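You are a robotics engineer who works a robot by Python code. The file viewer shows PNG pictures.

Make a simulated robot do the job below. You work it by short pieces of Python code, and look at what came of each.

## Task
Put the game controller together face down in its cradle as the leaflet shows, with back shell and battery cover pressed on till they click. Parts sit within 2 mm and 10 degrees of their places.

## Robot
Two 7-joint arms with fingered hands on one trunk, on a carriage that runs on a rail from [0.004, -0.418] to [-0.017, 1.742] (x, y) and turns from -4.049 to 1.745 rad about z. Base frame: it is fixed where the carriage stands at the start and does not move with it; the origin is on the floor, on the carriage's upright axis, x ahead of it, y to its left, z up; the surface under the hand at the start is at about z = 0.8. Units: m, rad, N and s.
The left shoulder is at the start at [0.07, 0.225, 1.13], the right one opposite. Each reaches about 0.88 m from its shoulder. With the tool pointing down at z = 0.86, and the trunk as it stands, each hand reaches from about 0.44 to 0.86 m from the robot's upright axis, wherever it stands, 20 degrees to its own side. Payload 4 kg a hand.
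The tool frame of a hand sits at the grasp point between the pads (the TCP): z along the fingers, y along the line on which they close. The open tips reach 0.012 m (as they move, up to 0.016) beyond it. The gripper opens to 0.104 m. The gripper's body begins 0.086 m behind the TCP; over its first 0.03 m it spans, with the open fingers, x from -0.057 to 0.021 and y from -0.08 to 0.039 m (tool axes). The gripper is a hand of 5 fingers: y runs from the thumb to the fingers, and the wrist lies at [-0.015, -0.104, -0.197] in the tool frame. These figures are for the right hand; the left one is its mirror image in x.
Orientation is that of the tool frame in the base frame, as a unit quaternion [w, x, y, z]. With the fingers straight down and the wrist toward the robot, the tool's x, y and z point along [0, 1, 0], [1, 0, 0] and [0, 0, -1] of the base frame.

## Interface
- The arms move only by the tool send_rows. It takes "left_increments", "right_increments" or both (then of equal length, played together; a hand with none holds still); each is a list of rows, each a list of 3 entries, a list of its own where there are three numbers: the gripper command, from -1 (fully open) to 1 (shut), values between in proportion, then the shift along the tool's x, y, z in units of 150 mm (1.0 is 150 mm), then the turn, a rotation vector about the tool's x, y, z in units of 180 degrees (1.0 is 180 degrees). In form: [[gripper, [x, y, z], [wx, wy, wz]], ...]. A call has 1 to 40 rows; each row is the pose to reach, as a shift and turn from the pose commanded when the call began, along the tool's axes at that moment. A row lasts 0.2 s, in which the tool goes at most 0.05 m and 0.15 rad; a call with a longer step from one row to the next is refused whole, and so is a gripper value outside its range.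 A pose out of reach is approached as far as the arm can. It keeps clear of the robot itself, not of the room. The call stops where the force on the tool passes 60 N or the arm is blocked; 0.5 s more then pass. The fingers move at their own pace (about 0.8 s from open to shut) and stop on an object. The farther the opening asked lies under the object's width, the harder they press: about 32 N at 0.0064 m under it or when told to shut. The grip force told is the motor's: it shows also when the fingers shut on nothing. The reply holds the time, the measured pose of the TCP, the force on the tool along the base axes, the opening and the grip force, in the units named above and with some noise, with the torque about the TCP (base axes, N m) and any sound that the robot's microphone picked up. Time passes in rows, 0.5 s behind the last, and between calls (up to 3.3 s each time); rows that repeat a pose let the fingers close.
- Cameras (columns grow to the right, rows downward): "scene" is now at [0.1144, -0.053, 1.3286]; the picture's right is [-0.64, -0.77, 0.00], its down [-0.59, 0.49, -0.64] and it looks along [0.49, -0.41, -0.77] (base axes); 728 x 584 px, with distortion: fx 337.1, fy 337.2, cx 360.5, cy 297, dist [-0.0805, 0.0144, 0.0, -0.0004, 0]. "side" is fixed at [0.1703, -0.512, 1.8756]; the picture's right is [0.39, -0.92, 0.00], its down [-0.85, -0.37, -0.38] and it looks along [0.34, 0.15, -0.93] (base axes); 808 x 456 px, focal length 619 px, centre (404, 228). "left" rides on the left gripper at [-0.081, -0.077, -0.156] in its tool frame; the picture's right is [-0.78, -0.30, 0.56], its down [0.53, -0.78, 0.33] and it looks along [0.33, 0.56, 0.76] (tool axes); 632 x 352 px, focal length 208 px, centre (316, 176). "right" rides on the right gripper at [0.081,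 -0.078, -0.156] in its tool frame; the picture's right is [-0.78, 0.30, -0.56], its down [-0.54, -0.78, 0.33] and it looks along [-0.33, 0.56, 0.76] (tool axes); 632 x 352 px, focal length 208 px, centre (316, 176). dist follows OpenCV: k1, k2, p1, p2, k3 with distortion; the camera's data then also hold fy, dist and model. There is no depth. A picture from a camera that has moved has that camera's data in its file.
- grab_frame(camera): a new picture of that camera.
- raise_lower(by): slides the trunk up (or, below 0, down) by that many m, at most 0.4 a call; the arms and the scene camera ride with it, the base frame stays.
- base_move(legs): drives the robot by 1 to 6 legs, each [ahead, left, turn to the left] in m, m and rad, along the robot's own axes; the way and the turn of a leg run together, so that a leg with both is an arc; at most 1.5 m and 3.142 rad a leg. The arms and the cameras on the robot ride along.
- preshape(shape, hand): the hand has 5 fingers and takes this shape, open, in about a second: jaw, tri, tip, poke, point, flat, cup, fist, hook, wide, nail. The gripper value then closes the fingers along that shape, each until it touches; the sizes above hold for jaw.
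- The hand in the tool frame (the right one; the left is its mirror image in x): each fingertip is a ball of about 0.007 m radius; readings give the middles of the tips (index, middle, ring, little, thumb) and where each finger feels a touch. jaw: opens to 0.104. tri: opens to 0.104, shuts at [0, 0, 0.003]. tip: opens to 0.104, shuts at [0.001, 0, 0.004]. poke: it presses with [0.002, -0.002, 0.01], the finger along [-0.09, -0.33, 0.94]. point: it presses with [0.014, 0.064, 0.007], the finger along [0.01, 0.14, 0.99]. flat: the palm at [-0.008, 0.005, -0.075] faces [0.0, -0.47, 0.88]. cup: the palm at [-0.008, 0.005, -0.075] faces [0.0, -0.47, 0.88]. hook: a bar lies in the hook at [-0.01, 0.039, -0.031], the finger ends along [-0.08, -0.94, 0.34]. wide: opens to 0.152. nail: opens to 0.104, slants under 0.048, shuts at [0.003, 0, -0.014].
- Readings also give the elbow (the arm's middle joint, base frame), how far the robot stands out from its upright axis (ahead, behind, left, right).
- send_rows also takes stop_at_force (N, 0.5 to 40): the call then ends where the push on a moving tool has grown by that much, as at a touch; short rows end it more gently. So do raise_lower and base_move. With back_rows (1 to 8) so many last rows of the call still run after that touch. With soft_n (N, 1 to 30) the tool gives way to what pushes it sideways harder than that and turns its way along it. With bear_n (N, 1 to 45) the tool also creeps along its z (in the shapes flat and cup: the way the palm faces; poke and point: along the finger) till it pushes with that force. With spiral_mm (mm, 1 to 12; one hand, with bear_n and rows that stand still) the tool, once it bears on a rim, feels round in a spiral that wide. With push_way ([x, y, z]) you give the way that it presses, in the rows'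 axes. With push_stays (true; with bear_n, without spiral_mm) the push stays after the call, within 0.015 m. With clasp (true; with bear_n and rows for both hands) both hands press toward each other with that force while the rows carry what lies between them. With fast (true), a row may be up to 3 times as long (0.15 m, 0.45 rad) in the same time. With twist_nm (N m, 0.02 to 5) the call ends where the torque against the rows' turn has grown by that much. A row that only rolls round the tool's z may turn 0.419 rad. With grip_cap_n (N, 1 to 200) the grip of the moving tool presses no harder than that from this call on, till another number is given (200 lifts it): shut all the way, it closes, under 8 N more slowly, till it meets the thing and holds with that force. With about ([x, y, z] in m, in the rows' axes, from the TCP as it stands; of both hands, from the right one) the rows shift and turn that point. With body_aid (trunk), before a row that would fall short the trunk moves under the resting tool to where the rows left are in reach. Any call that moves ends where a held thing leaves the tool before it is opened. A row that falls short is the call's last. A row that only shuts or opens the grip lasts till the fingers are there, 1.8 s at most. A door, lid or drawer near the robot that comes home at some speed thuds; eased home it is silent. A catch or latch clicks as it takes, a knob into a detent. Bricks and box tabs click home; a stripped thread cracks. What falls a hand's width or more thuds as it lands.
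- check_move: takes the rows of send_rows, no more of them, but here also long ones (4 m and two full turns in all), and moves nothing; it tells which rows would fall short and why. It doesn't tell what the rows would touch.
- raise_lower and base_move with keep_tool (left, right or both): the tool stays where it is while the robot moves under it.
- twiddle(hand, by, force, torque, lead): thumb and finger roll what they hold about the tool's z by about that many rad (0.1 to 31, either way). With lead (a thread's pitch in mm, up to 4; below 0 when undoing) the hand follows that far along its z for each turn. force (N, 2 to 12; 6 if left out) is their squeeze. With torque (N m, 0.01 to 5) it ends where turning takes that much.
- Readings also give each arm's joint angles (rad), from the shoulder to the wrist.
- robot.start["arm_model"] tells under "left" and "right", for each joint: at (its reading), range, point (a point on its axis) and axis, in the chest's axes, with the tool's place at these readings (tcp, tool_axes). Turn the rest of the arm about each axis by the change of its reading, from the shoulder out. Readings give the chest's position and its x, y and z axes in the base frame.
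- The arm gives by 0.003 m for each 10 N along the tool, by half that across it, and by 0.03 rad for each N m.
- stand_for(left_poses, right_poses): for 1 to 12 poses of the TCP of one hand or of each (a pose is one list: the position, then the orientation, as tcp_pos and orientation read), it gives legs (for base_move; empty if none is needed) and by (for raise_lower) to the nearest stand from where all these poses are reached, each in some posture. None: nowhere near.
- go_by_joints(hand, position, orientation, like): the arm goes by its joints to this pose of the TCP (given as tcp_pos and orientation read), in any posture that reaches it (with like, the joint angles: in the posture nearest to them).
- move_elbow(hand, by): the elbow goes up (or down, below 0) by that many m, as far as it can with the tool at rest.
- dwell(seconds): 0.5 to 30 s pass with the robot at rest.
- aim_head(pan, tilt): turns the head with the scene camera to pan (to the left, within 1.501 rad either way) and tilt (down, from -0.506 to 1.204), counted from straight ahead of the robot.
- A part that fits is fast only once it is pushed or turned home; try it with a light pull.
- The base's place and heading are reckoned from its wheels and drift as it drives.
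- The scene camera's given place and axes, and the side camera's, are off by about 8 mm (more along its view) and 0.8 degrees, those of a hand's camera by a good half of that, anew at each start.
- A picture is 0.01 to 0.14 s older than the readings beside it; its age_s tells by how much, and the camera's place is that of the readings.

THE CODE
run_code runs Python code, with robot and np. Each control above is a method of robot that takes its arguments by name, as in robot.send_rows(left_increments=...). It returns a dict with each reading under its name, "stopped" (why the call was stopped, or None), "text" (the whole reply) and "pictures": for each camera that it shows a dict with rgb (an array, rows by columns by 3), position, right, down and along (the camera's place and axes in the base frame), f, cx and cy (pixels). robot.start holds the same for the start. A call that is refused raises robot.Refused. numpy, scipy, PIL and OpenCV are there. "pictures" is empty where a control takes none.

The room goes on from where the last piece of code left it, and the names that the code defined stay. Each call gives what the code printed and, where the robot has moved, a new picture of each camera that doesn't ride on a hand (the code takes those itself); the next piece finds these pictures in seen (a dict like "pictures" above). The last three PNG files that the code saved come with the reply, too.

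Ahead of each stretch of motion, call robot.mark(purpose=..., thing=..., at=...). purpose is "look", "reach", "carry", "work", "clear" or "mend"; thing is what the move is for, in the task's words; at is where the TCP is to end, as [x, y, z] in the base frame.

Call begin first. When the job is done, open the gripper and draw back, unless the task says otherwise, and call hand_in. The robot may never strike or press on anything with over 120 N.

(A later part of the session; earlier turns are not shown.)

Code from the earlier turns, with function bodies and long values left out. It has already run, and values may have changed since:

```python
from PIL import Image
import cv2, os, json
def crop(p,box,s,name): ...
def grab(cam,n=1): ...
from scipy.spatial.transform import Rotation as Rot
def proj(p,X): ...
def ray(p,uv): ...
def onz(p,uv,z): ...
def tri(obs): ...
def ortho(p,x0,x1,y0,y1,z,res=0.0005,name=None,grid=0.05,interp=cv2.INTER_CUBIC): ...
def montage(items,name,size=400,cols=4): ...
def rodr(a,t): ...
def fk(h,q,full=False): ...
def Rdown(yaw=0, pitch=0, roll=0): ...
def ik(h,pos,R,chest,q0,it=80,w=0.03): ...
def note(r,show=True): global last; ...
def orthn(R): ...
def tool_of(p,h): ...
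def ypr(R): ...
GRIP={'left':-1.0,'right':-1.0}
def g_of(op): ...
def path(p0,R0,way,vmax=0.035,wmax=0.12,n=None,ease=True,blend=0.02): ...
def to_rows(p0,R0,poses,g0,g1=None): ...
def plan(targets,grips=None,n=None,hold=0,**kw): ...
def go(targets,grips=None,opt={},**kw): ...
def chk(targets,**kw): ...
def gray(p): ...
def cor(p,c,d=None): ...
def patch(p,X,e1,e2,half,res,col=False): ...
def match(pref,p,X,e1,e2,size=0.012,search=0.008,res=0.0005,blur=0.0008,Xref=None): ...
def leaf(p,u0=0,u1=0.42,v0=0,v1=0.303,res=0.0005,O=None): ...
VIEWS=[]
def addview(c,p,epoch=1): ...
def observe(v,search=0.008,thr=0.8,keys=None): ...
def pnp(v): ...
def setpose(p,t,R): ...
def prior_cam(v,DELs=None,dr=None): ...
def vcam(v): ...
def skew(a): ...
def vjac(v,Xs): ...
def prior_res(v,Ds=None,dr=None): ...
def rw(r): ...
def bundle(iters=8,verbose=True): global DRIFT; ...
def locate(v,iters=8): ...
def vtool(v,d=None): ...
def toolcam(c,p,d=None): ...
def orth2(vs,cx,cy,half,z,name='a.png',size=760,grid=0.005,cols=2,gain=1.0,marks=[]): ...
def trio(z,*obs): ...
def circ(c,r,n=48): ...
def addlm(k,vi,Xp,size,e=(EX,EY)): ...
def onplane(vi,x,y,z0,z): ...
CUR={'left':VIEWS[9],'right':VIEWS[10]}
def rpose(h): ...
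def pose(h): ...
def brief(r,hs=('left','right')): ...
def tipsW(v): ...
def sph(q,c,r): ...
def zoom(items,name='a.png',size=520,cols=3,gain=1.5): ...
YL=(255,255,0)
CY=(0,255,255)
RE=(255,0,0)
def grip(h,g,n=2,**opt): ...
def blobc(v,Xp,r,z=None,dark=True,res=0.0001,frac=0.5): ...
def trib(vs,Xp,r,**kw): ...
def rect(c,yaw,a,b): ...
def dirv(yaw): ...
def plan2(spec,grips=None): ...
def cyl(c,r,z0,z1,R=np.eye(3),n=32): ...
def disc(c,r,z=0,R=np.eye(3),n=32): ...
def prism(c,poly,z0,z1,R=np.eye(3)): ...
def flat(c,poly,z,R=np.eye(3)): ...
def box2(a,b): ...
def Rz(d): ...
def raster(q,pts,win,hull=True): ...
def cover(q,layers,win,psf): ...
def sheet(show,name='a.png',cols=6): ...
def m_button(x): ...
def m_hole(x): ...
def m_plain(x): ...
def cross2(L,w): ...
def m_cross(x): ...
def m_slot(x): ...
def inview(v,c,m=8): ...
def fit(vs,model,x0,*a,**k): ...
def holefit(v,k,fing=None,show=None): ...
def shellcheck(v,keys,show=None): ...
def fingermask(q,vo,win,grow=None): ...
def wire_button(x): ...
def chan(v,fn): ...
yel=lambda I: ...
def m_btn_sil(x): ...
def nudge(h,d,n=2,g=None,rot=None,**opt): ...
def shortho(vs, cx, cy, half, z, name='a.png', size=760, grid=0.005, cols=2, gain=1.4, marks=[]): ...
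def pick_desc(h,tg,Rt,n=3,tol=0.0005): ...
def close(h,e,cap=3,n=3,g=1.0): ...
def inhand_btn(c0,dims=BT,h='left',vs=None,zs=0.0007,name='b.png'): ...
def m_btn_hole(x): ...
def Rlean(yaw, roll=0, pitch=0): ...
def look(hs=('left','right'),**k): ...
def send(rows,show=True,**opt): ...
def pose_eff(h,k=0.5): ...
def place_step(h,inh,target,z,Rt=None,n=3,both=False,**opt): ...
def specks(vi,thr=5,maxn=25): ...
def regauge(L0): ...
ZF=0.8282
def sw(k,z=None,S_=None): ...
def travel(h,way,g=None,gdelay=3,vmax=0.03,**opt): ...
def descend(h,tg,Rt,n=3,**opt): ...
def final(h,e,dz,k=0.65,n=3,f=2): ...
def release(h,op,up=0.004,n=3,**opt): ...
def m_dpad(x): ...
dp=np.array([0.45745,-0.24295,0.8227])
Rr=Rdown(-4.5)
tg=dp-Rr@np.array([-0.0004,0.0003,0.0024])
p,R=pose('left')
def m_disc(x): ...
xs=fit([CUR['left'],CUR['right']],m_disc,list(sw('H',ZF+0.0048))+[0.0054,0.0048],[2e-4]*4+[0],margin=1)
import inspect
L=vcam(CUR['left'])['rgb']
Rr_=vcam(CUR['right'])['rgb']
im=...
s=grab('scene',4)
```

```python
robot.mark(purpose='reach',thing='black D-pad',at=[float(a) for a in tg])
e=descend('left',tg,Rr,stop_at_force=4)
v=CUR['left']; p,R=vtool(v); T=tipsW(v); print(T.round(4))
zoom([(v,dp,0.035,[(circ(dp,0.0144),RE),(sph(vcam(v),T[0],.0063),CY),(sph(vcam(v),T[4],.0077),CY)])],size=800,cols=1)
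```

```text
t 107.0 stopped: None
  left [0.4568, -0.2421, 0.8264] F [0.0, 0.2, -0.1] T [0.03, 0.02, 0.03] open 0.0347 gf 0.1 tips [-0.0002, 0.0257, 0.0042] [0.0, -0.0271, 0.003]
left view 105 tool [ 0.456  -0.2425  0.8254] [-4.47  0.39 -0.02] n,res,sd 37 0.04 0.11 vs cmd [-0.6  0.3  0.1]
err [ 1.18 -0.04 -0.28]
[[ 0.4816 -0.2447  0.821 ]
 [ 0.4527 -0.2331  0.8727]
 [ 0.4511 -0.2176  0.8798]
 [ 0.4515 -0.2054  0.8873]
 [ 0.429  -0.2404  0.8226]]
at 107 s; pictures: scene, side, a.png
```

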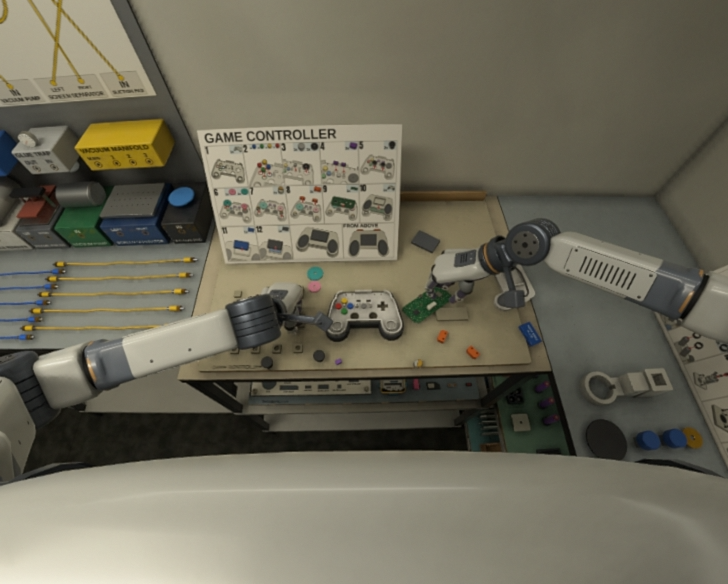

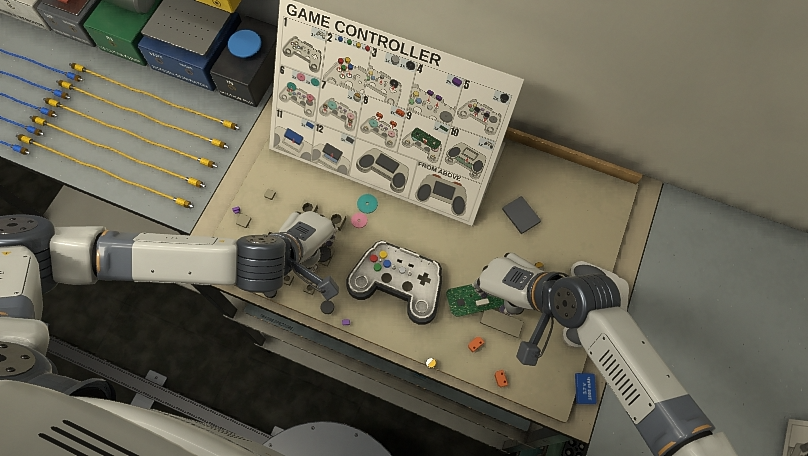

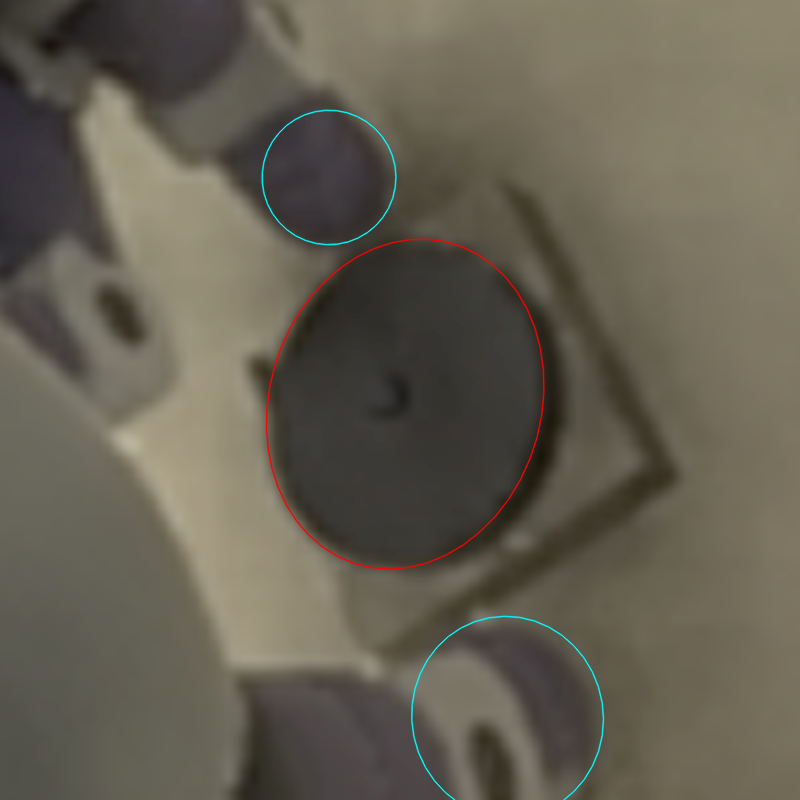

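```python
close('left',e*np.array([0.8,1,0.5]),cap=3)
look(('left',),n=6); v=CUR['left']; p,R=vtool(v); T=tipsW(v); print(last['text'])
sh=[]; x=fit([v],m_disc,list(dp)+[0.0144,0.0045],[2e-4,2e-4,0,0,0],fing=[v],show=sh); print(R.T@(x[:3]-p))
zoom([(v,dp,0.035,[(circ(x[:3],0.0144),RE),(sph(vcam(v),T[0],.0063),CY),(sph(vcam(v),T[4],.0077),CY)])],size=800,cols=1)
```

```text
t 108.2 stopped: None
  left [0.4569, -0.2416, 0.8268] F [1.3, 0.3, 0.1] T [-0.02, 0.01, 0.03] open 0.0243 gf 3.1 tips [0.0004, 0.0203, 0.0038] [-0.0001, -0.0201, 0.0033]
  > left_mean force: [0.65, 0.1, 0.43]
  > left_touch: [[0.0011, 0.0149, 0.0044], -, -, -, [0.0006, -0.014, 0.0028]]
  > right_mean force: [0.0, -0.21, 0.01]
left view 106 tool [ 0.4579 -0.2427  0.8257] [-4.46  0.34  0.02] n,res,sd 38 0.05 0.1 vs cmd [0.4 0.1 0.6]
time_s: 108.2
left_tcp_pos: [0.4569, -0.2416, 0.8268]
left_orientation: [-0.002, 0.734, 0.68, -0.002]
left_ft_force: [1.3, 0.3, 0.1]
left_mean force: [0.65, 0.1, 0.43]
left_ft_torque: [-0.02, 0.01, 0.03]
left_opening: 0.0243
left_gripper_force: 3.1
left_shape: tip
left_fingertips: [[0.0004, 0.0203, 0.0038], [0.0093, -0.0039, -0.0538], [0.0256, -0.0054, -0.0602], [0.0355, -0.0068, -0.066], [-0.0001, -0.0201, 0.0033]]
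left_touch: [[0.0011, 0.0149, 0.0044], -, -, -, [0.0006, -0.014, 0.0028]]
left_joint angles: [0.567, 0.766, -1.29, 1.976, 0.145, -1.178, 1.262]
left_elbow: [0.2219, 0.0648, 1.0848]
right_tcp_pos: [0.4831, -0.5549, 0.8648]
right_orientation: [-0.002, 0.129, 0.992, 0.001]
right_ft_force: [-0.3, 0.4, 0.7]
right_mean force: [0.0, -0.21, 0.01]
right_ft_torque: [0.01, 0.05, -0.01]
right_opening: 0.0257
right_gripper_force: 0.0
right_shape: tip
right_fingertips: [[-0.0001, 0.0202, 0.0039], [-0.0086, -0.0037, -0.0475], [-0.0249, -0.0067, -0.0547], [-0.0368, -0.0073, -0.0616], [-0.0004, -0.0213, 0.0028]]
right_joint angles: [0.913, 0.922, -1.405, 1.693, 1.587, -0.737, -0.771]
right_elbow: [0.2502, -0.8635, 1.1651]
left joints allow a turn about the tool's z of: [1.047, -1.222]
trunk travel left (down, up): [-0.793, 0.147]
robot x, y, heading: [0.0044, -0.3803, -0.008]
stands out: [0.547, 0.228, 2.343, 0.556]
chest position: [0.0045, -0.3796, 1.2987]
chest axes: [[1.0, -0.0078, 0.0], [0.0078, 1.0, 0.0], [0.0, 0.0, 1.0]]
head pan, tilt: [-0.002, 1.049]
fit [0.45808, -0.24258, 0.8227, 0.0144, 0.0045] sd [0.06, 0.04, 0.0, 0.0, 0.0] rms [np.float64(3.7)]
[0.0001 0.0002 0.003 ]
at 108 s; pictures: scene, side, a.png
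```

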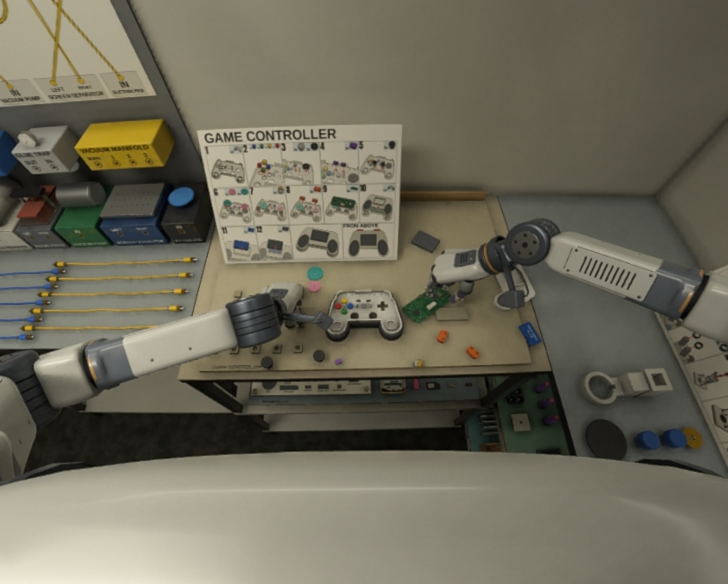

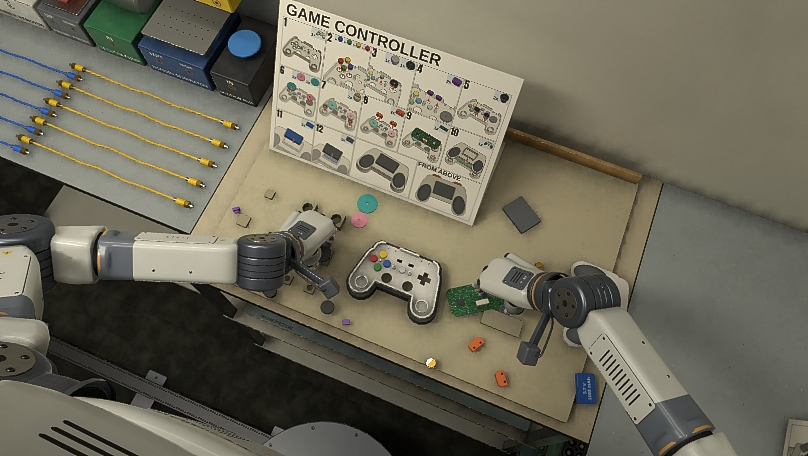

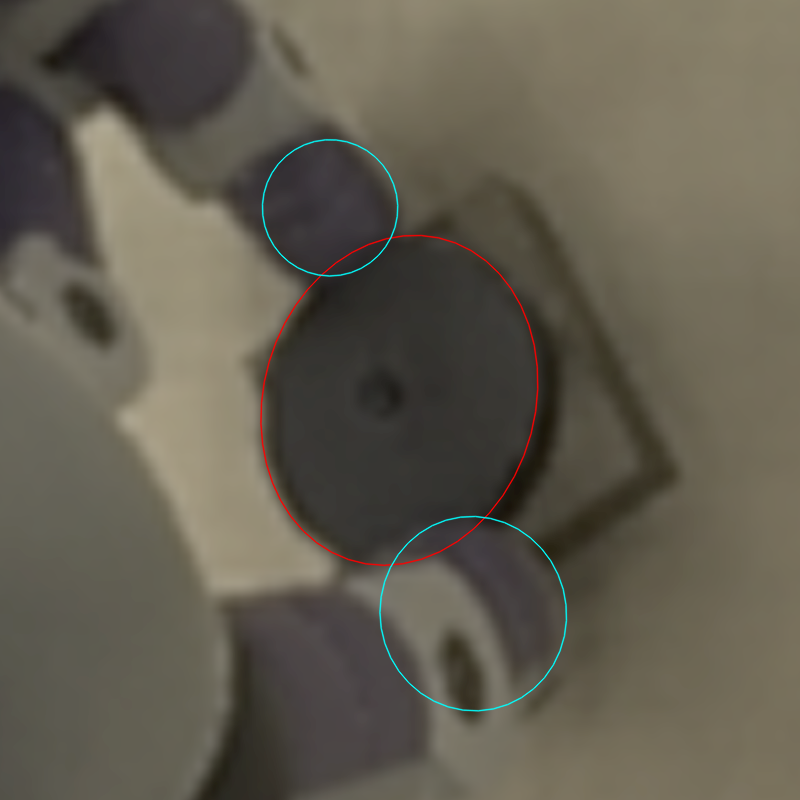

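```python
robot.mark(purpose='carry',thing='black D-pad',at=[float(a) for a in sw('D',0.836)])
p,R=pose('left')
send({'left_increments':to_rows(p,R,[(p+[0,0,z],R) for z in (0.002,0.006,0.014,0.025,0.035)],GRIP['left'])})
look(n=6); v=CUR['left']; p,R=vtool(v); T=tipsW(v)
sh=[]; x=fit([v],m_disc,list(p+R@[0,0,0.003])+[0.0144,0.0045],[2e-4,2e-4,2e-4,0,0],fing=[v],show=sh,prior=[.002,.002,.001,1,1]); print(R.T@(x[:3]-p))
zoom([(w,x[:3],0.035,[(circ(x[:3],0.0144),RE)]) for w in (v,CUR['right'])],size=700,cols=2)
```

```text
t 109.7 stopped: None
  left [0.4559, -0.2414, 0.8616] F [-0.8, 0.4, 0.4] T [-0.02, 0.0, 0.01] open 0.0242 gf 3.1 tips [0.0007, 0.0187, 0.0042] [-0.0001, -0.0201, 0.0033]
  > left_touch: [[0.001, 0.0147, 0.004], -, -, -, [0.0004, -0.0148, 0.0031]]
left view 107 tool [ 0.4572 -0.242   0.8615] [-4.51  0.34  0.03] n,res,sd 49 0.04 0.07 vs cmd [-0.5  0.6  1.3]
right view 108 tool [ 0.4829 -0.5549  0.865 ] [75.22 -0.27  0.14] n,res,sd 81 0.03 0.07 vs cmd [-0.7 -0.9  1. ]
fit [0.45826, -0.24064, 0.85621, 0.0144, 0.0045] sd [0.12, 0.11, 0.2, 0.0, 0.0] rms [np.float64(4.7)]
[0.0014 0.001  0.0053]
at 110 s; pictures: scene, side, a.png
```

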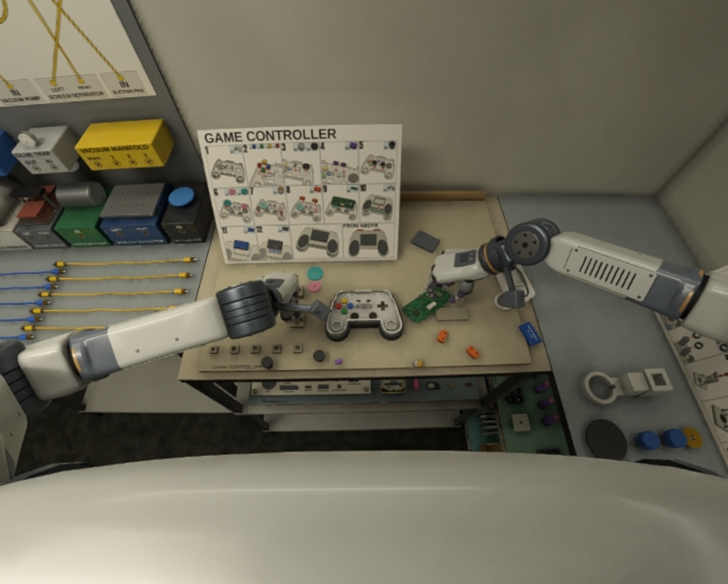

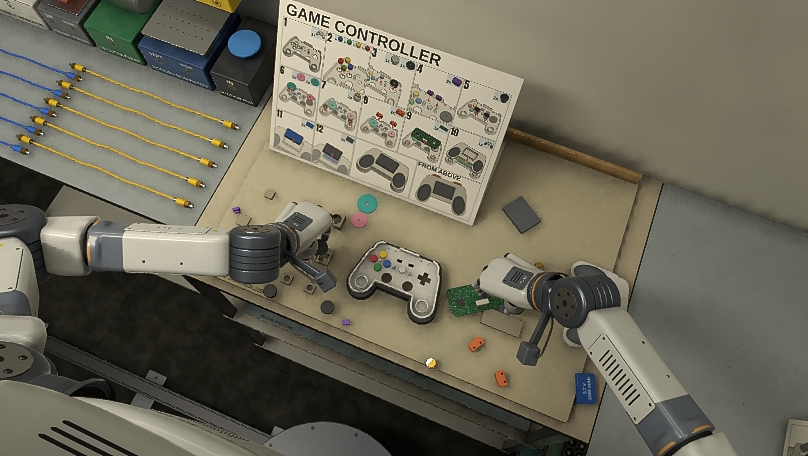

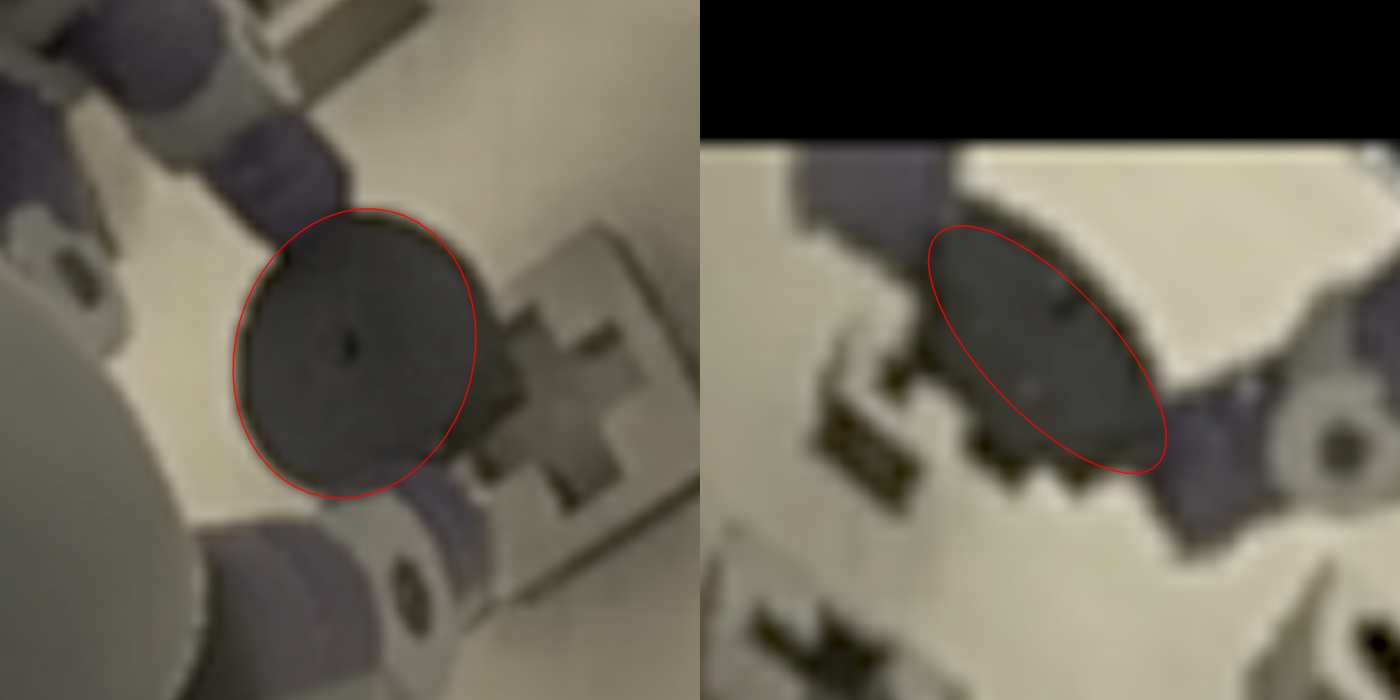

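```python
inh=np.array([0.0001,0.0002,0.003])
sh=[]; xn=fit([CUR['left']],m_cross,[0.4575,-0.243,0.8177,0.0233,0.0082,0.004,0.0],[2e-4,2e-4,0,2e-4,2e-4,0,0.01],fing=[CUR['left']],show=sh) if False else None
Rt=Rdown(-4.6)
tgt=sw('D',0.848)-Rt@inh*np.array([1,1,0])
way=[(np.r_[0.468,-0.32,0.868],Rt),(tgt+[0,0.01,0.017],Rt),(tgt,Rt)]
chk({'left':way})
travel('left',way)
look(n=6); v=CUR['left']; p,R=vtool(v)
sh=[]; x=fit([v,CUR['right']],m_disc,list(p+R@[0,0,0.003])+[0.0144,0.0045],[2e-4,2e-4,2e-4,0,0],fing=[v],show=sh,prior=[.002,.002,.001,1,1]); print(R.T@(x[:3]-p))
zoom([(w,x[:3]-[0,0,0.008],0.035,[(circ(x[:3],0.0144),RE)]) for w in (v,CUR['right'])],size=700,cols=2)
```

```text
every row is in reach
left fingertips at the last pose, as now bent (base frame): [[0.503, -0.431, 0.845], [0.481, -0.42, 0.902], [0.48, -0.404, 0.908], [0.48, -0.393, 0.914], [0.464, -0.428, 0.846]]
t 111.9 stopped: None
  left [0.4833, -0.4294, 0.8495] F [0.4, -0.1, -0.7] T [-0.02, 0.0, 0.0] open 0.0242 gf 3.2 tips [0.0007, 0.0187, 0.0042] [-0.0001, -0.0201, 0.0033]
  > left_touch: [[0.0011, 0.0157, 0.0039], -, -, -, [-0.0004, -0.0136, 0.0022]]
left view 109 tool [ 0.4843 -0.43    0.8497] [-4.46 -0.09  0.03] n,res,sd 66 0.03 0.05 vs cmd [0.3 0.2 1.6]
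right view 110 tool [ 0.483  -0.5549  0.8651] [75.22 -0.26  0.12] n,res,sd 67 0.03 0.08 vs cmd [-0.6 -0.9  1.1]
fit [0.48373, -0.43024, 0.84739, 0.0144, 0.0045] sd [0.07, 0.07, 0.09, 0.0, 0.0] rms [np.float64(4.5), np.float64(5.0)]
[-0.0003 -0.0005  0.0023]
at 112 s; pictures: scene, side, a.png
```

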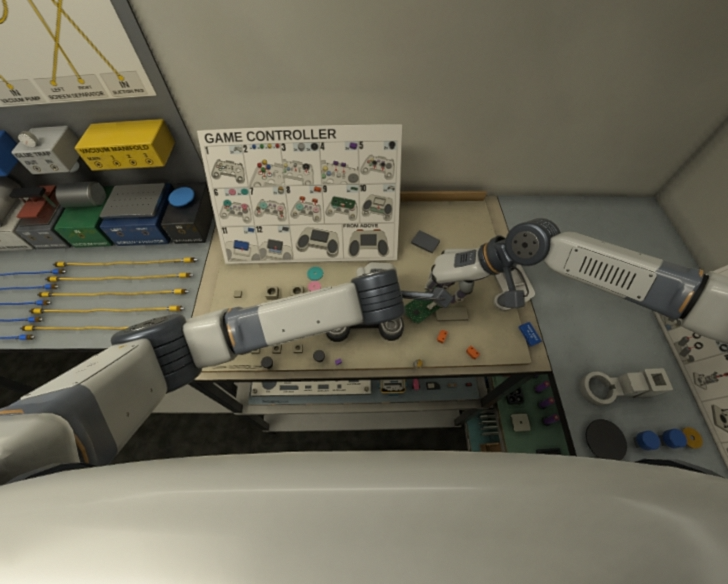

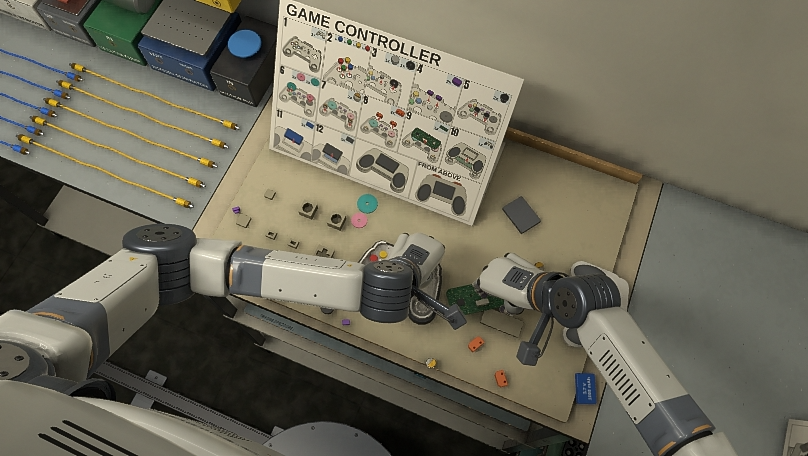

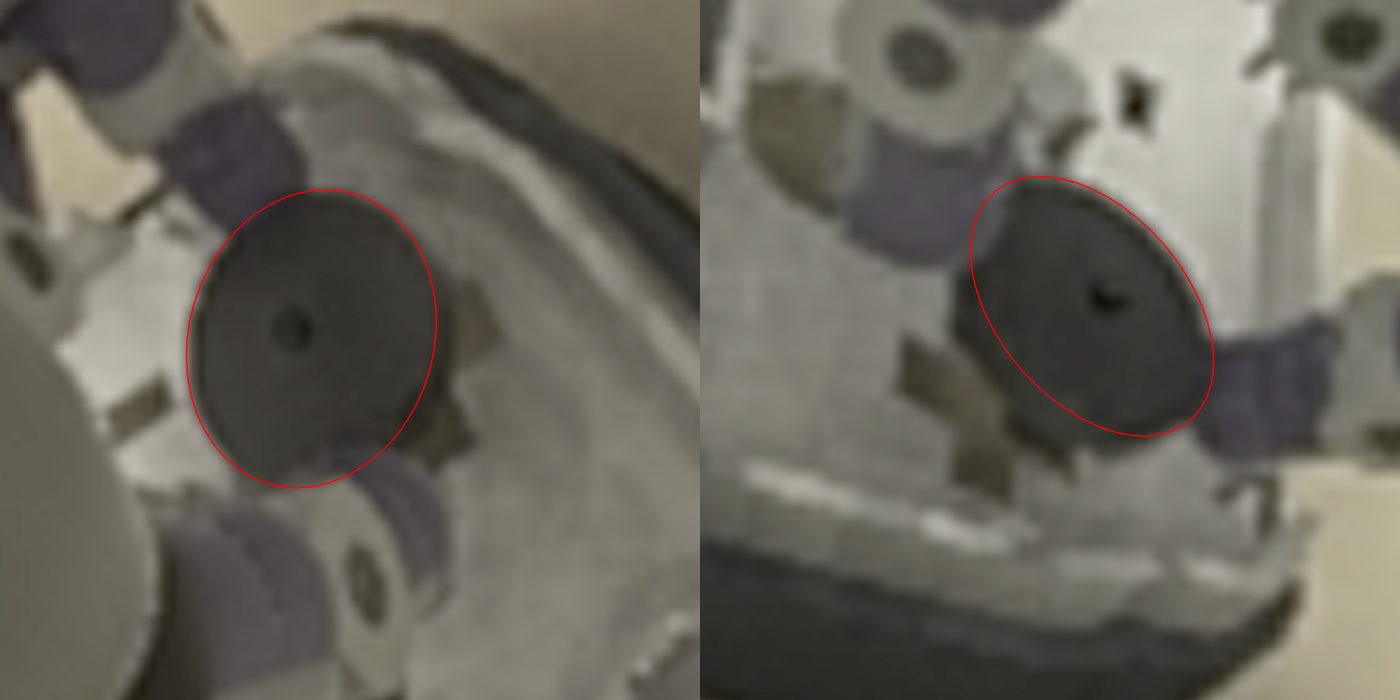

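```python
print(sw('D'))
shellcheck(CUR['right'],['S1','S2','E1','E2','D'])
def m_dp(x):
    c=x[:3]; R=Rot.from_rotvec([x[5],x[6],0]).as_matrix()@Rz(np.degrees(x[7])); 
    a,w,H=x[8:11]
    return [[(prism(c,box2(a,w),-H,-x[4],R),),] if False else prism(c,box2(a,w),-H,-x[4],R),prism(c,box2(w,a),-H,-x[4],R),cyl(c,x[3],-x[4],0,R),disc(c,x[3],0,R)]
def wire_dp(x):
    c=x[:3]; R=Rot.from_rotvec([x[5],x[6],0]).as_matrix()@Rz(np.degrees(x[7])); cl=lambda a:np.vstack([a,a[:1]])
    return [(cl(disc(c,x[3],0,R)),RE),(cl(flat(c,cross2(x[8],x[9]),-x[10],R)),YL)]
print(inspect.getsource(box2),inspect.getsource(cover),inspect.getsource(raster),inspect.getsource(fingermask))
p7,R7=vtool(VIEWS[107]); sh=[]
x7=fit([VIEWS[107],VIEWS[108]],m_dp,list(p7+R7@[-0.0003,-0.0005,0.0023])+[0.0140,0.0045,0,0,0,0.022,0.007,0.0115],[2e-4]*3+[1e-4,0,0.01,0.01,0.01,0,0,2e-4],fing=[VIEWS[107]],show=sh,prior=[.001]*3+[.001,1,.1,.1,.2,1,1,.003])
p,R=vtool(CUR['left'])
x=fit([CUR['left'],CUR['right']],m_dp,list(p+R@[-0.0003,-0.0005,0.0023])+[0.0140,0.0045,0,0,0,0.022,0.007,0.0115],[2e-4]*3+[1e-4,0,0.01,0.01,0.01,0,0,2e-4],fing=[CUR['left']],show=sh,prior=[.001]*3+[.001,1,.1,.1,.2,1,1,.003])
sheet(sh,'b.png',4)
zoom([(VIEWS[107],x7[:3],0.025,wire_dp(x7)),(VIEWS[108],x7[:3],0.025,wire_dp(x7)),(CUR['left'],x[:3],0.025,wire_dp(x)),(CUR['right'],x[:3],0.025,wire_dp(x))],size=600,cols=2,gain=2)
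```

```text
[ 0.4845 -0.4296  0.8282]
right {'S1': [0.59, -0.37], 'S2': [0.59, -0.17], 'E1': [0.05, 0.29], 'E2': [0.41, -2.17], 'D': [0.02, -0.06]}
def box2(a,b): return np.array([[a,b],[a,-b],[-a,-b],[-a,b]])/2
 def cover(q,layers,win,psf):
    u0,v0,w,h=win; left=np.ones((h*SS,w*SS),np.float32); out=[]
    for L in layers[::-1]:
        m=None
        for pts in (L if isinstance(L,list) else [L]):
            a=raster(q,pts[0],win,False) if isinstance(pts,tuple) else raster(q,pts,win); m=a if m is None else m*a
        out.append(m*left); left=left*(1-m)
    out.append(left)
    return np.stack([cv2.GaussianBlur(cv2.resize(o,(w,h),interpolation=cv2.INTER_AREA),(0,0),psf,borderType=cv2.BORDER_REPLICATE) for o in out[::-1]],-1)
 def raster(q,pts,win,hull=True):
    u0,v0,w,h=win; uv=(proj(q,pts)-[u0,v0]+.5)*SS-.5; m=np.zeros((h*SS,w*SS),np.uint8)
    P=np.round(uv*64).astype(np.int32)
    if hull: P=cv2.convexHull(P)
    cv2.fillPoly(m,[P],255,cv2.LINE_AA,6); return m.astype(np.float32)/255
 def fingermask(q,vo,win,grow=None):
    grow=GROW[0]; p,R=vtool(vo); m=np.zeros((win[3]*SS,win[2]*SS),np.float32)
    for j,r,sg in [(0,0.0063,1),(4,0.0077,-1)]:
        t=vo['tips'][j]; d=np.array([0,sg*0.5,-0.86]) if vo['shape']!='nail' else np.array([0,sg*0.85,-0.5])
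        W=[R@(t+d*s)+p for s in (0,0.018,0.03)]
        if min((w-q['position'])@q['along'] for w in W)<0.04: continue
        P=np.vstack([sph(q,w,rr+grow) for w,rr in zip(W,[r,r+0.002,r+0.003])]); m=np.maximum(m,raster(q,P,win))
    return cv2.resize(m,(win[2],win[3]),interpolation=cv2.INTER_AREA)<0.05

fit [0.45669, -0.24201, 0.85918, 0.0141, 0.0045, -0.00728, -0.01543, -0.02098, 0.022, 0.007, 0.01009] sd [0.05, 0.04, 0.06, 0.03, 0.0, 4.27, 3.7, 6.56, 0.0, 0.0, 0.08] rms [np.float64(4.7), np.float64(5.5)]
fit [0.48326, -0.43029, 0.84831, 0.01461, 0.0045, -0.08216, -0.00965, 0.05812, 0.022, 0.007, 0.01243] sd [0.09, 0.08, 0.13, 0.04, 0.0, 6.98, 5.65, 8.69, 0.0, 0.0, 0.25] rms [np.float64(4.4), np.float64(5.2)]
at 112 s; pictures: b.png, a.png
```

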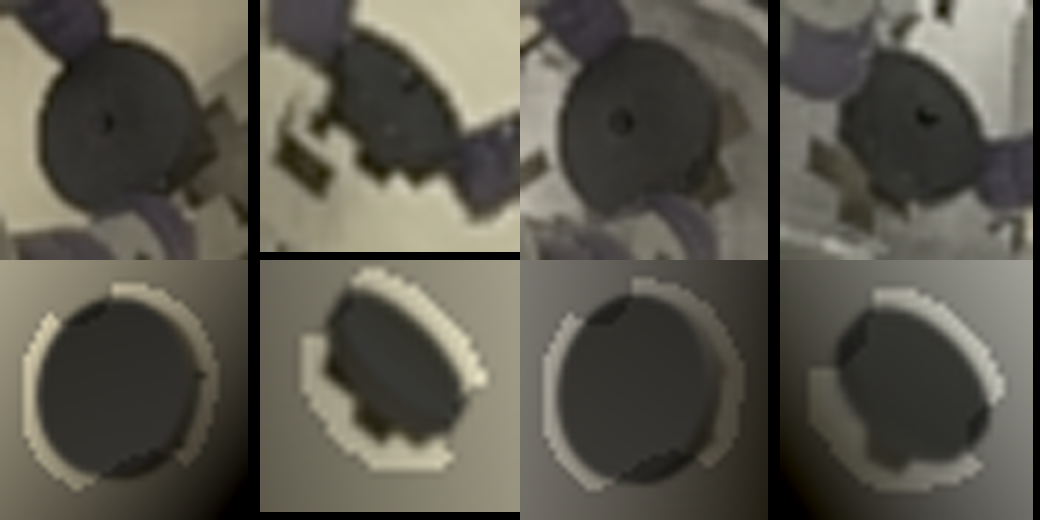

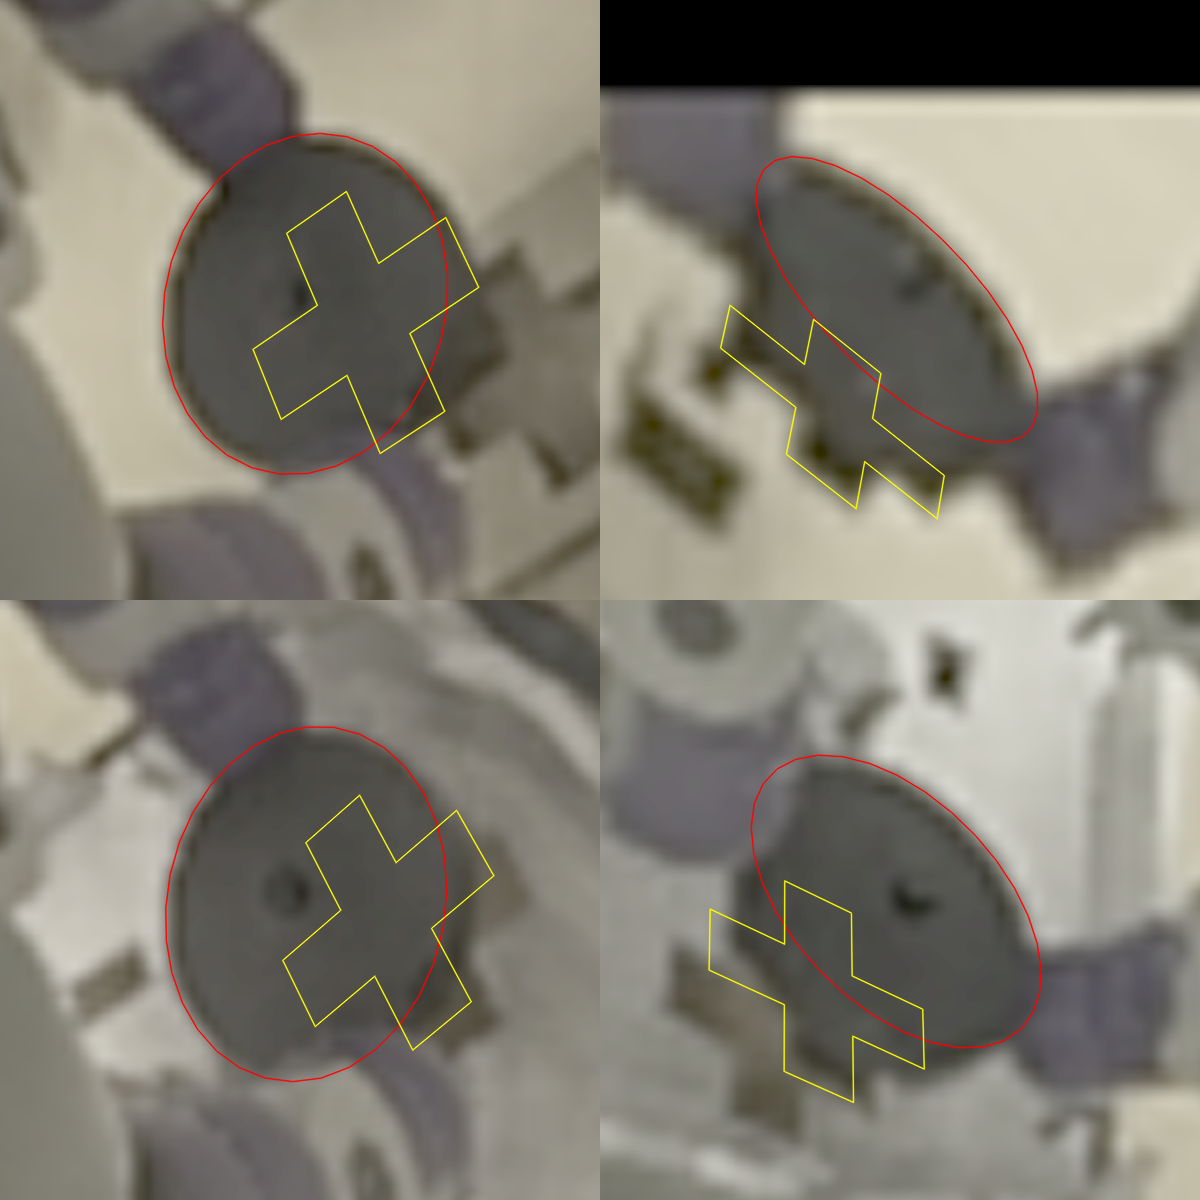

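```python
inh=np.array([-0.00015,-0.0005,0.0023]); tD=sw('D')+[0.0002,-0.0001,0]
Rt=Rdown(-3.7)
e=place_step('left',inh,tD,0.8420,Rt,both=True,stop_at_force=3)
p,R=vtool(CUR['left']); sh=[]
x=fit([CUR['left'],CUR['right']],m_disc,list(p+R@inh)+[0.0142,0.0045],[2e-4,2e-4,2e-4,0,0],fing=[CUR['left']],show=sh,prior=[.002,.002,.001,1,1]); print(R.T@(x[:3]-p),(tD-x[:3])*1000)
zoom([(w,x[:3]-[0,0,0.005],0.03,[(circ(x[:3],0.0144),RE)]) for w in (CUR['left'],CUR['right'])],size=700,cols=2)
```

```text
t 113.0 stopped: None
  left [0.485, -0.4275, 0.8415] F [0.5, -0.5, 0.6] T [0.01, 0.03, -0.01] open 0.0242 gf 2.7 tips [0.0007, 0.0187, 0.0042] [-0.0001, -0.0201, 0.0033]
  > left_touch: [[0.0011, 0.0151, 0.004], -, -, -, [-0.0001, -0.0142, 0.0032]]
left view 111 tool [ 0.4856 -0.4295  0.8414] [-3.94 -0.11 -0.  ] n,res,sd 63 0.03 0.05 vs cmd [0.6 0.4 0.4]
right view 112 tool [ 0.483  -0.5549  0.8649] [75.22 -0.28  0.14] n,res,sd 71 0.03 0.07 vs cmd [-0.5 -0.9  0.9]
part err [-0.42 -0.09] z 0.8414
fit [0.48507, -0.42972, 0.83926, 0.0142, 0.0045] sd [0.09, 0.1, 0.15, 0.0, 0.0] rms [np.float64(4.1), np.float64(5.0)]
[-0.0003 -0.0005  0.0022] [ -0.4035   0.0176 -11.0575]
at 113 s; pictures: scene, side, a.png
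```

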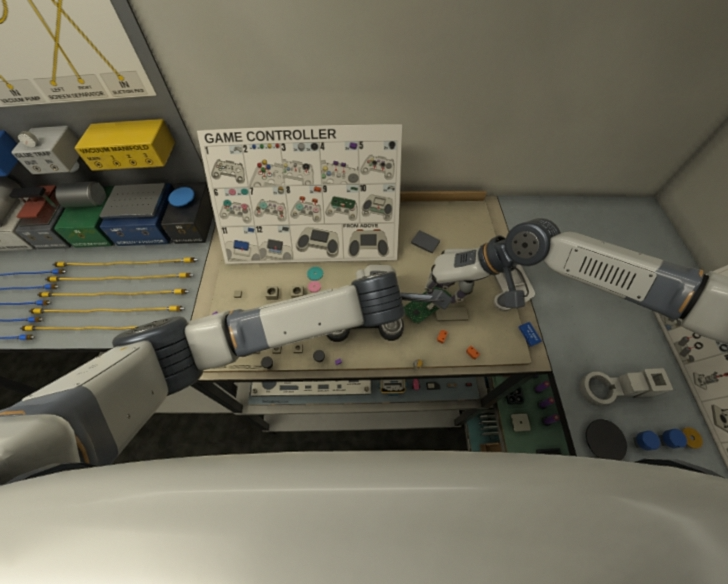

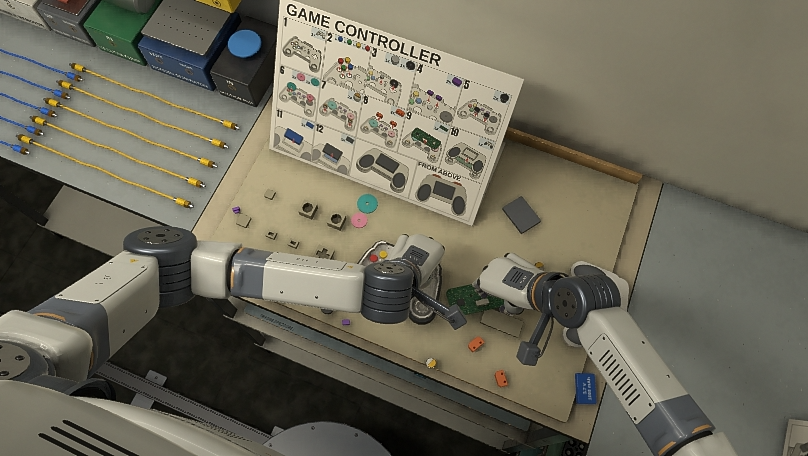

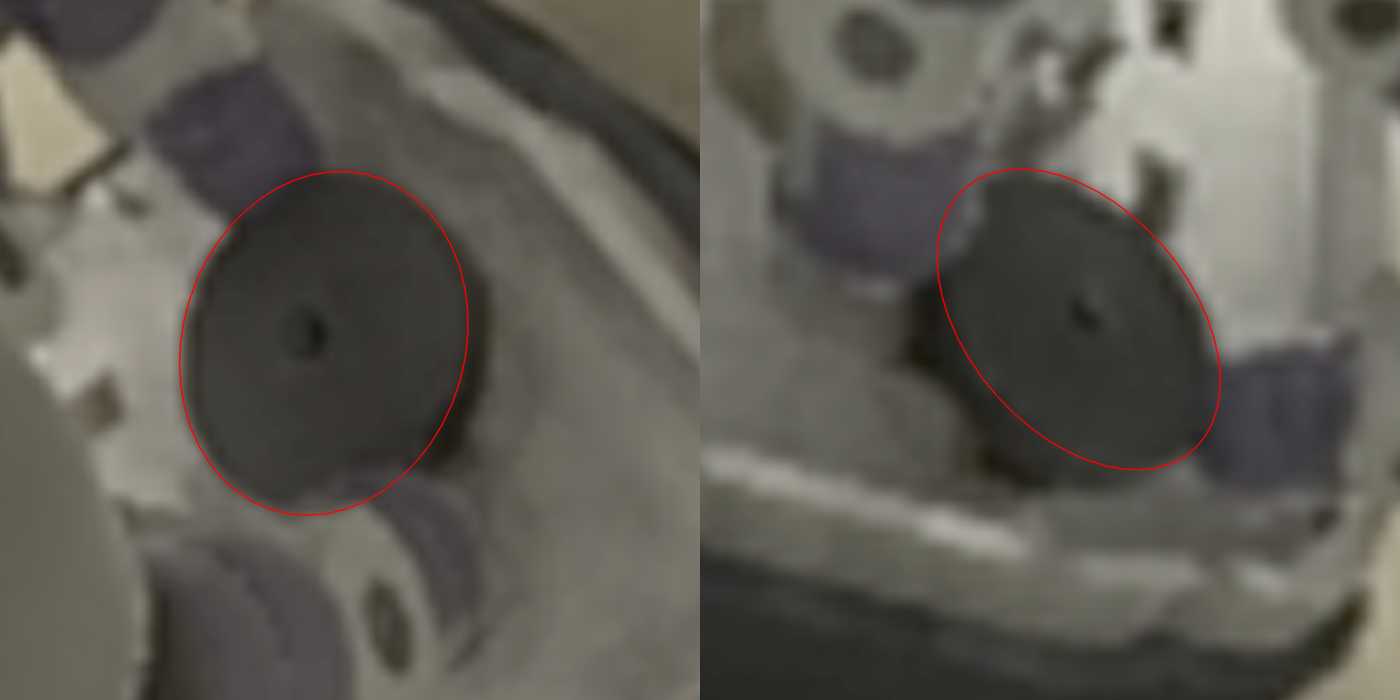

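```python
final('left',e,0.0025)
p,R=vtool(CUR['left']); sh=[]
x=fit([CUR['left'],CUR['right']],m_disc,list(p+R@inh)+[0.0142,0.0045],[2e-4,2e-4,2e-4,0,0],fing=[CUR['left']],show=sh,prior=[.002,.002,.001,1,1]); print(R.T@(x[:3]-p),(tD-x[:3])*1000)
zoom([(w,x[:3]-[0,0,0.005],0.03,[(circ(x[:3],0.0144),RE)]) for w in (CUR['left'],CUR['right'])],size=700,cols=2)
```

```text
t 114.1 stopped: None
  left [0.4844, -0.4292, 0.84] F [0.0, 0.8, 1.7] T [-0.02, -0.04, -0.01] open 0.024 gf 2.7 tips [0.0007, 0.0187, 0.0042] [0.001, -0.0204, 0.0034]
  > left_touch: [[-0.0015, 0.0169, 0.0072], -, -, -, [0.0013, -0.0147, 0.003]]
left view 113 tool [ 0.4847 -0.4303  0.8399] [-3.94 -0.18 -0.01] n,res,sd 61 0.03 0.05 vs cmd [ 0.1 -0.4  1.4]
right view 114 tool [ 0.4829 -0.5549  0.865 ] [75.23 -0.27  0.13] n,res,sd 71 0.03 0.07 vs cmd [-0.6 -0.9  1. ]
fit [0.48437, -0.43019, 0.83773, 0.0142, 0.0045] sd [0.08, 0.1, 0.14, 0.0, 0.0] rms [np.float64(4.1), np.float64(4.8)]
[ 0.0001 -0.0004  0.0022] [ 0.304   0.4907 -9.5251]
at 114 s; pictures: scene, side, a.png
```

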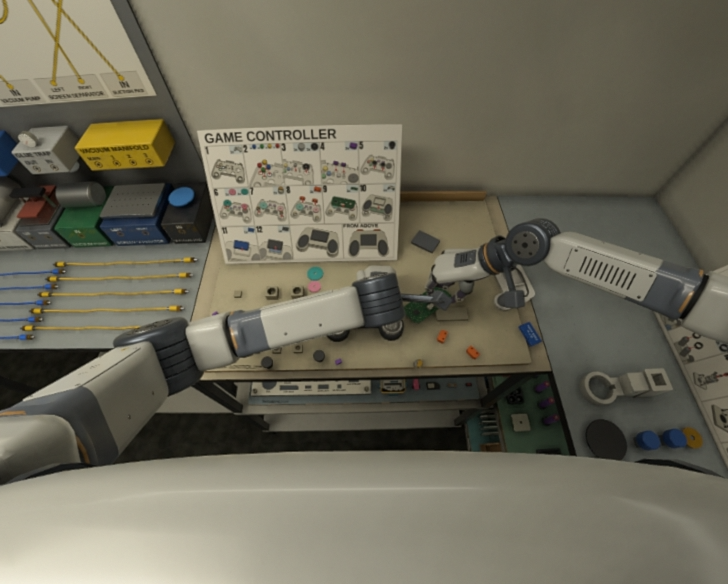

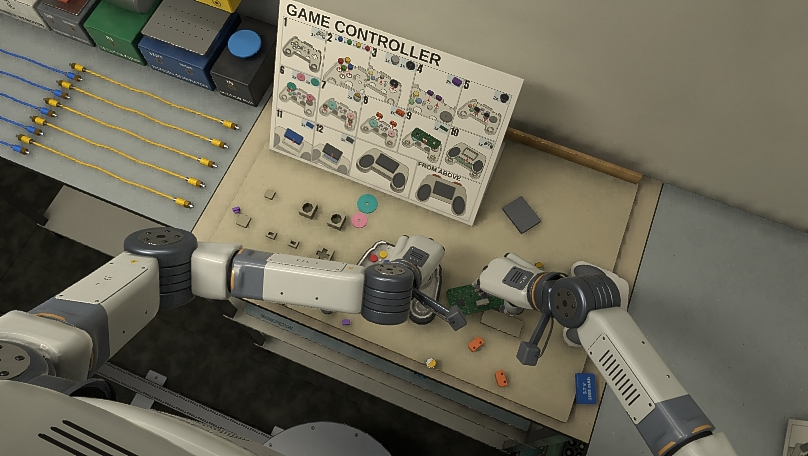

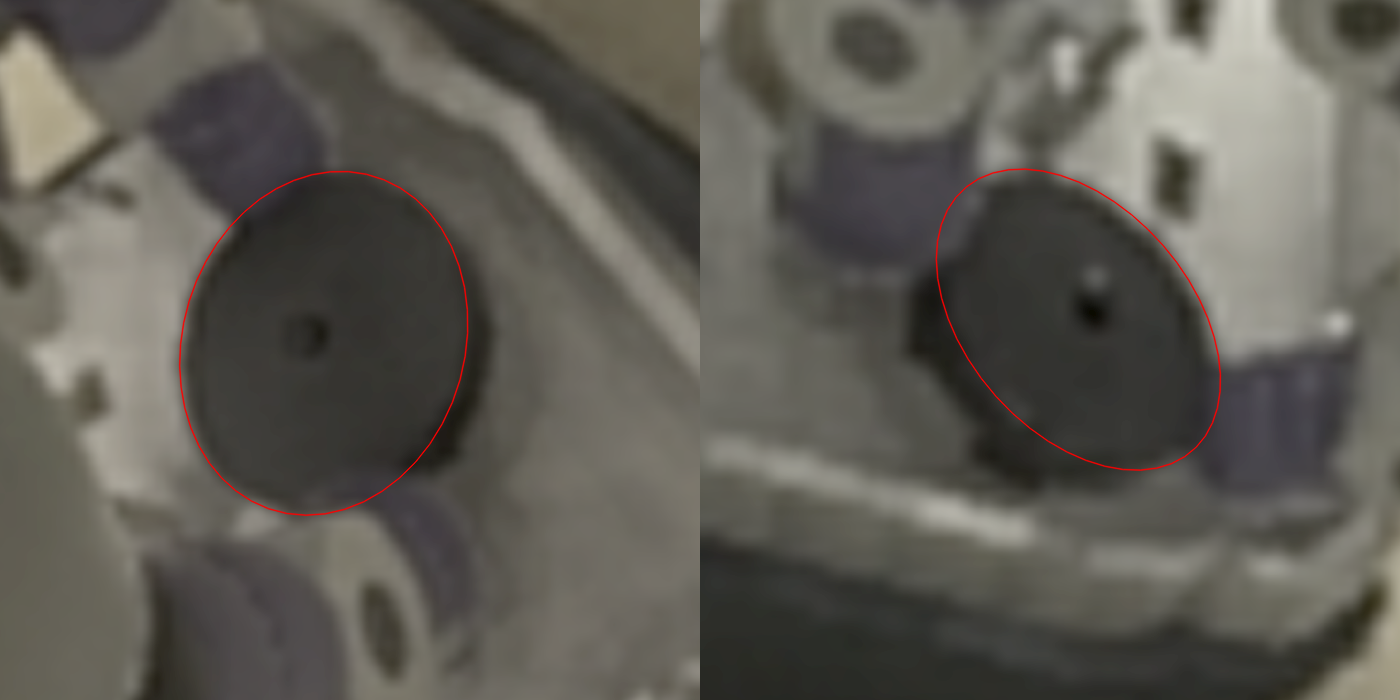

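```python
robot.mark(purpose='clear',thing='black D-pad',at=[0.4847,-0.4303,0.846])
release('left',0.032,up=0.006)
look(n=6); p,R=vtool(CUR['left'])
x=fit([CUR['left'],CUR['right']],m_disc,list(sw('D',ZF+0.005))+[0.0142,0.0045],[2e-4,2e-4,2e-4,0,0],fing=[CUR['left']],show=sh); print((x[:3]-sw('D'))*1000)
zoom([(w,x[:3],0.03,[(circ(x[:3],0.0144),RE)]) for w in (CUR['left'],CUR['right'])],size=700,cols=2)
```

```text
t 115.7 stopped: None
  left [0.4856, -0.429, 0.8452] F [-0.3, 0.0, 0.0] T [0.02, 0.04, 0.0] open 0.0332 gf 0.1 tips [0.0003, 0.0237, 0.0043] [0.0018, -0.0237, 0.0031]
  > left_touch: [[-0.0027, 0.031, 0.0065], -, -, -, -]
left view 115 tool [ 0.4856 -0.4294  0.8451] [-3.98 -0.11 -0.01] n,res,sd 64 0.03 0.05 vs cmd [0.9 0.5 0.6]
right view 116 tool [ 0.4829 -0.5548  0.865 ] [75.22 -0.28  0.13] n,res,sd 70 0.03 0.08 vs cmd [-0.6 -0.8  1. ]
fit [0.48467, -0.42974, 0.83239, 0.0142, 0.0045] sd [0.06, 0.07, 0.11, 0.0, 0.0] rms [np.float64(3.5), np.float64(4.9)]
[ 0.1965 -0.1446  4.1855]
at 116 s; pictures: scene, side, a.png
```

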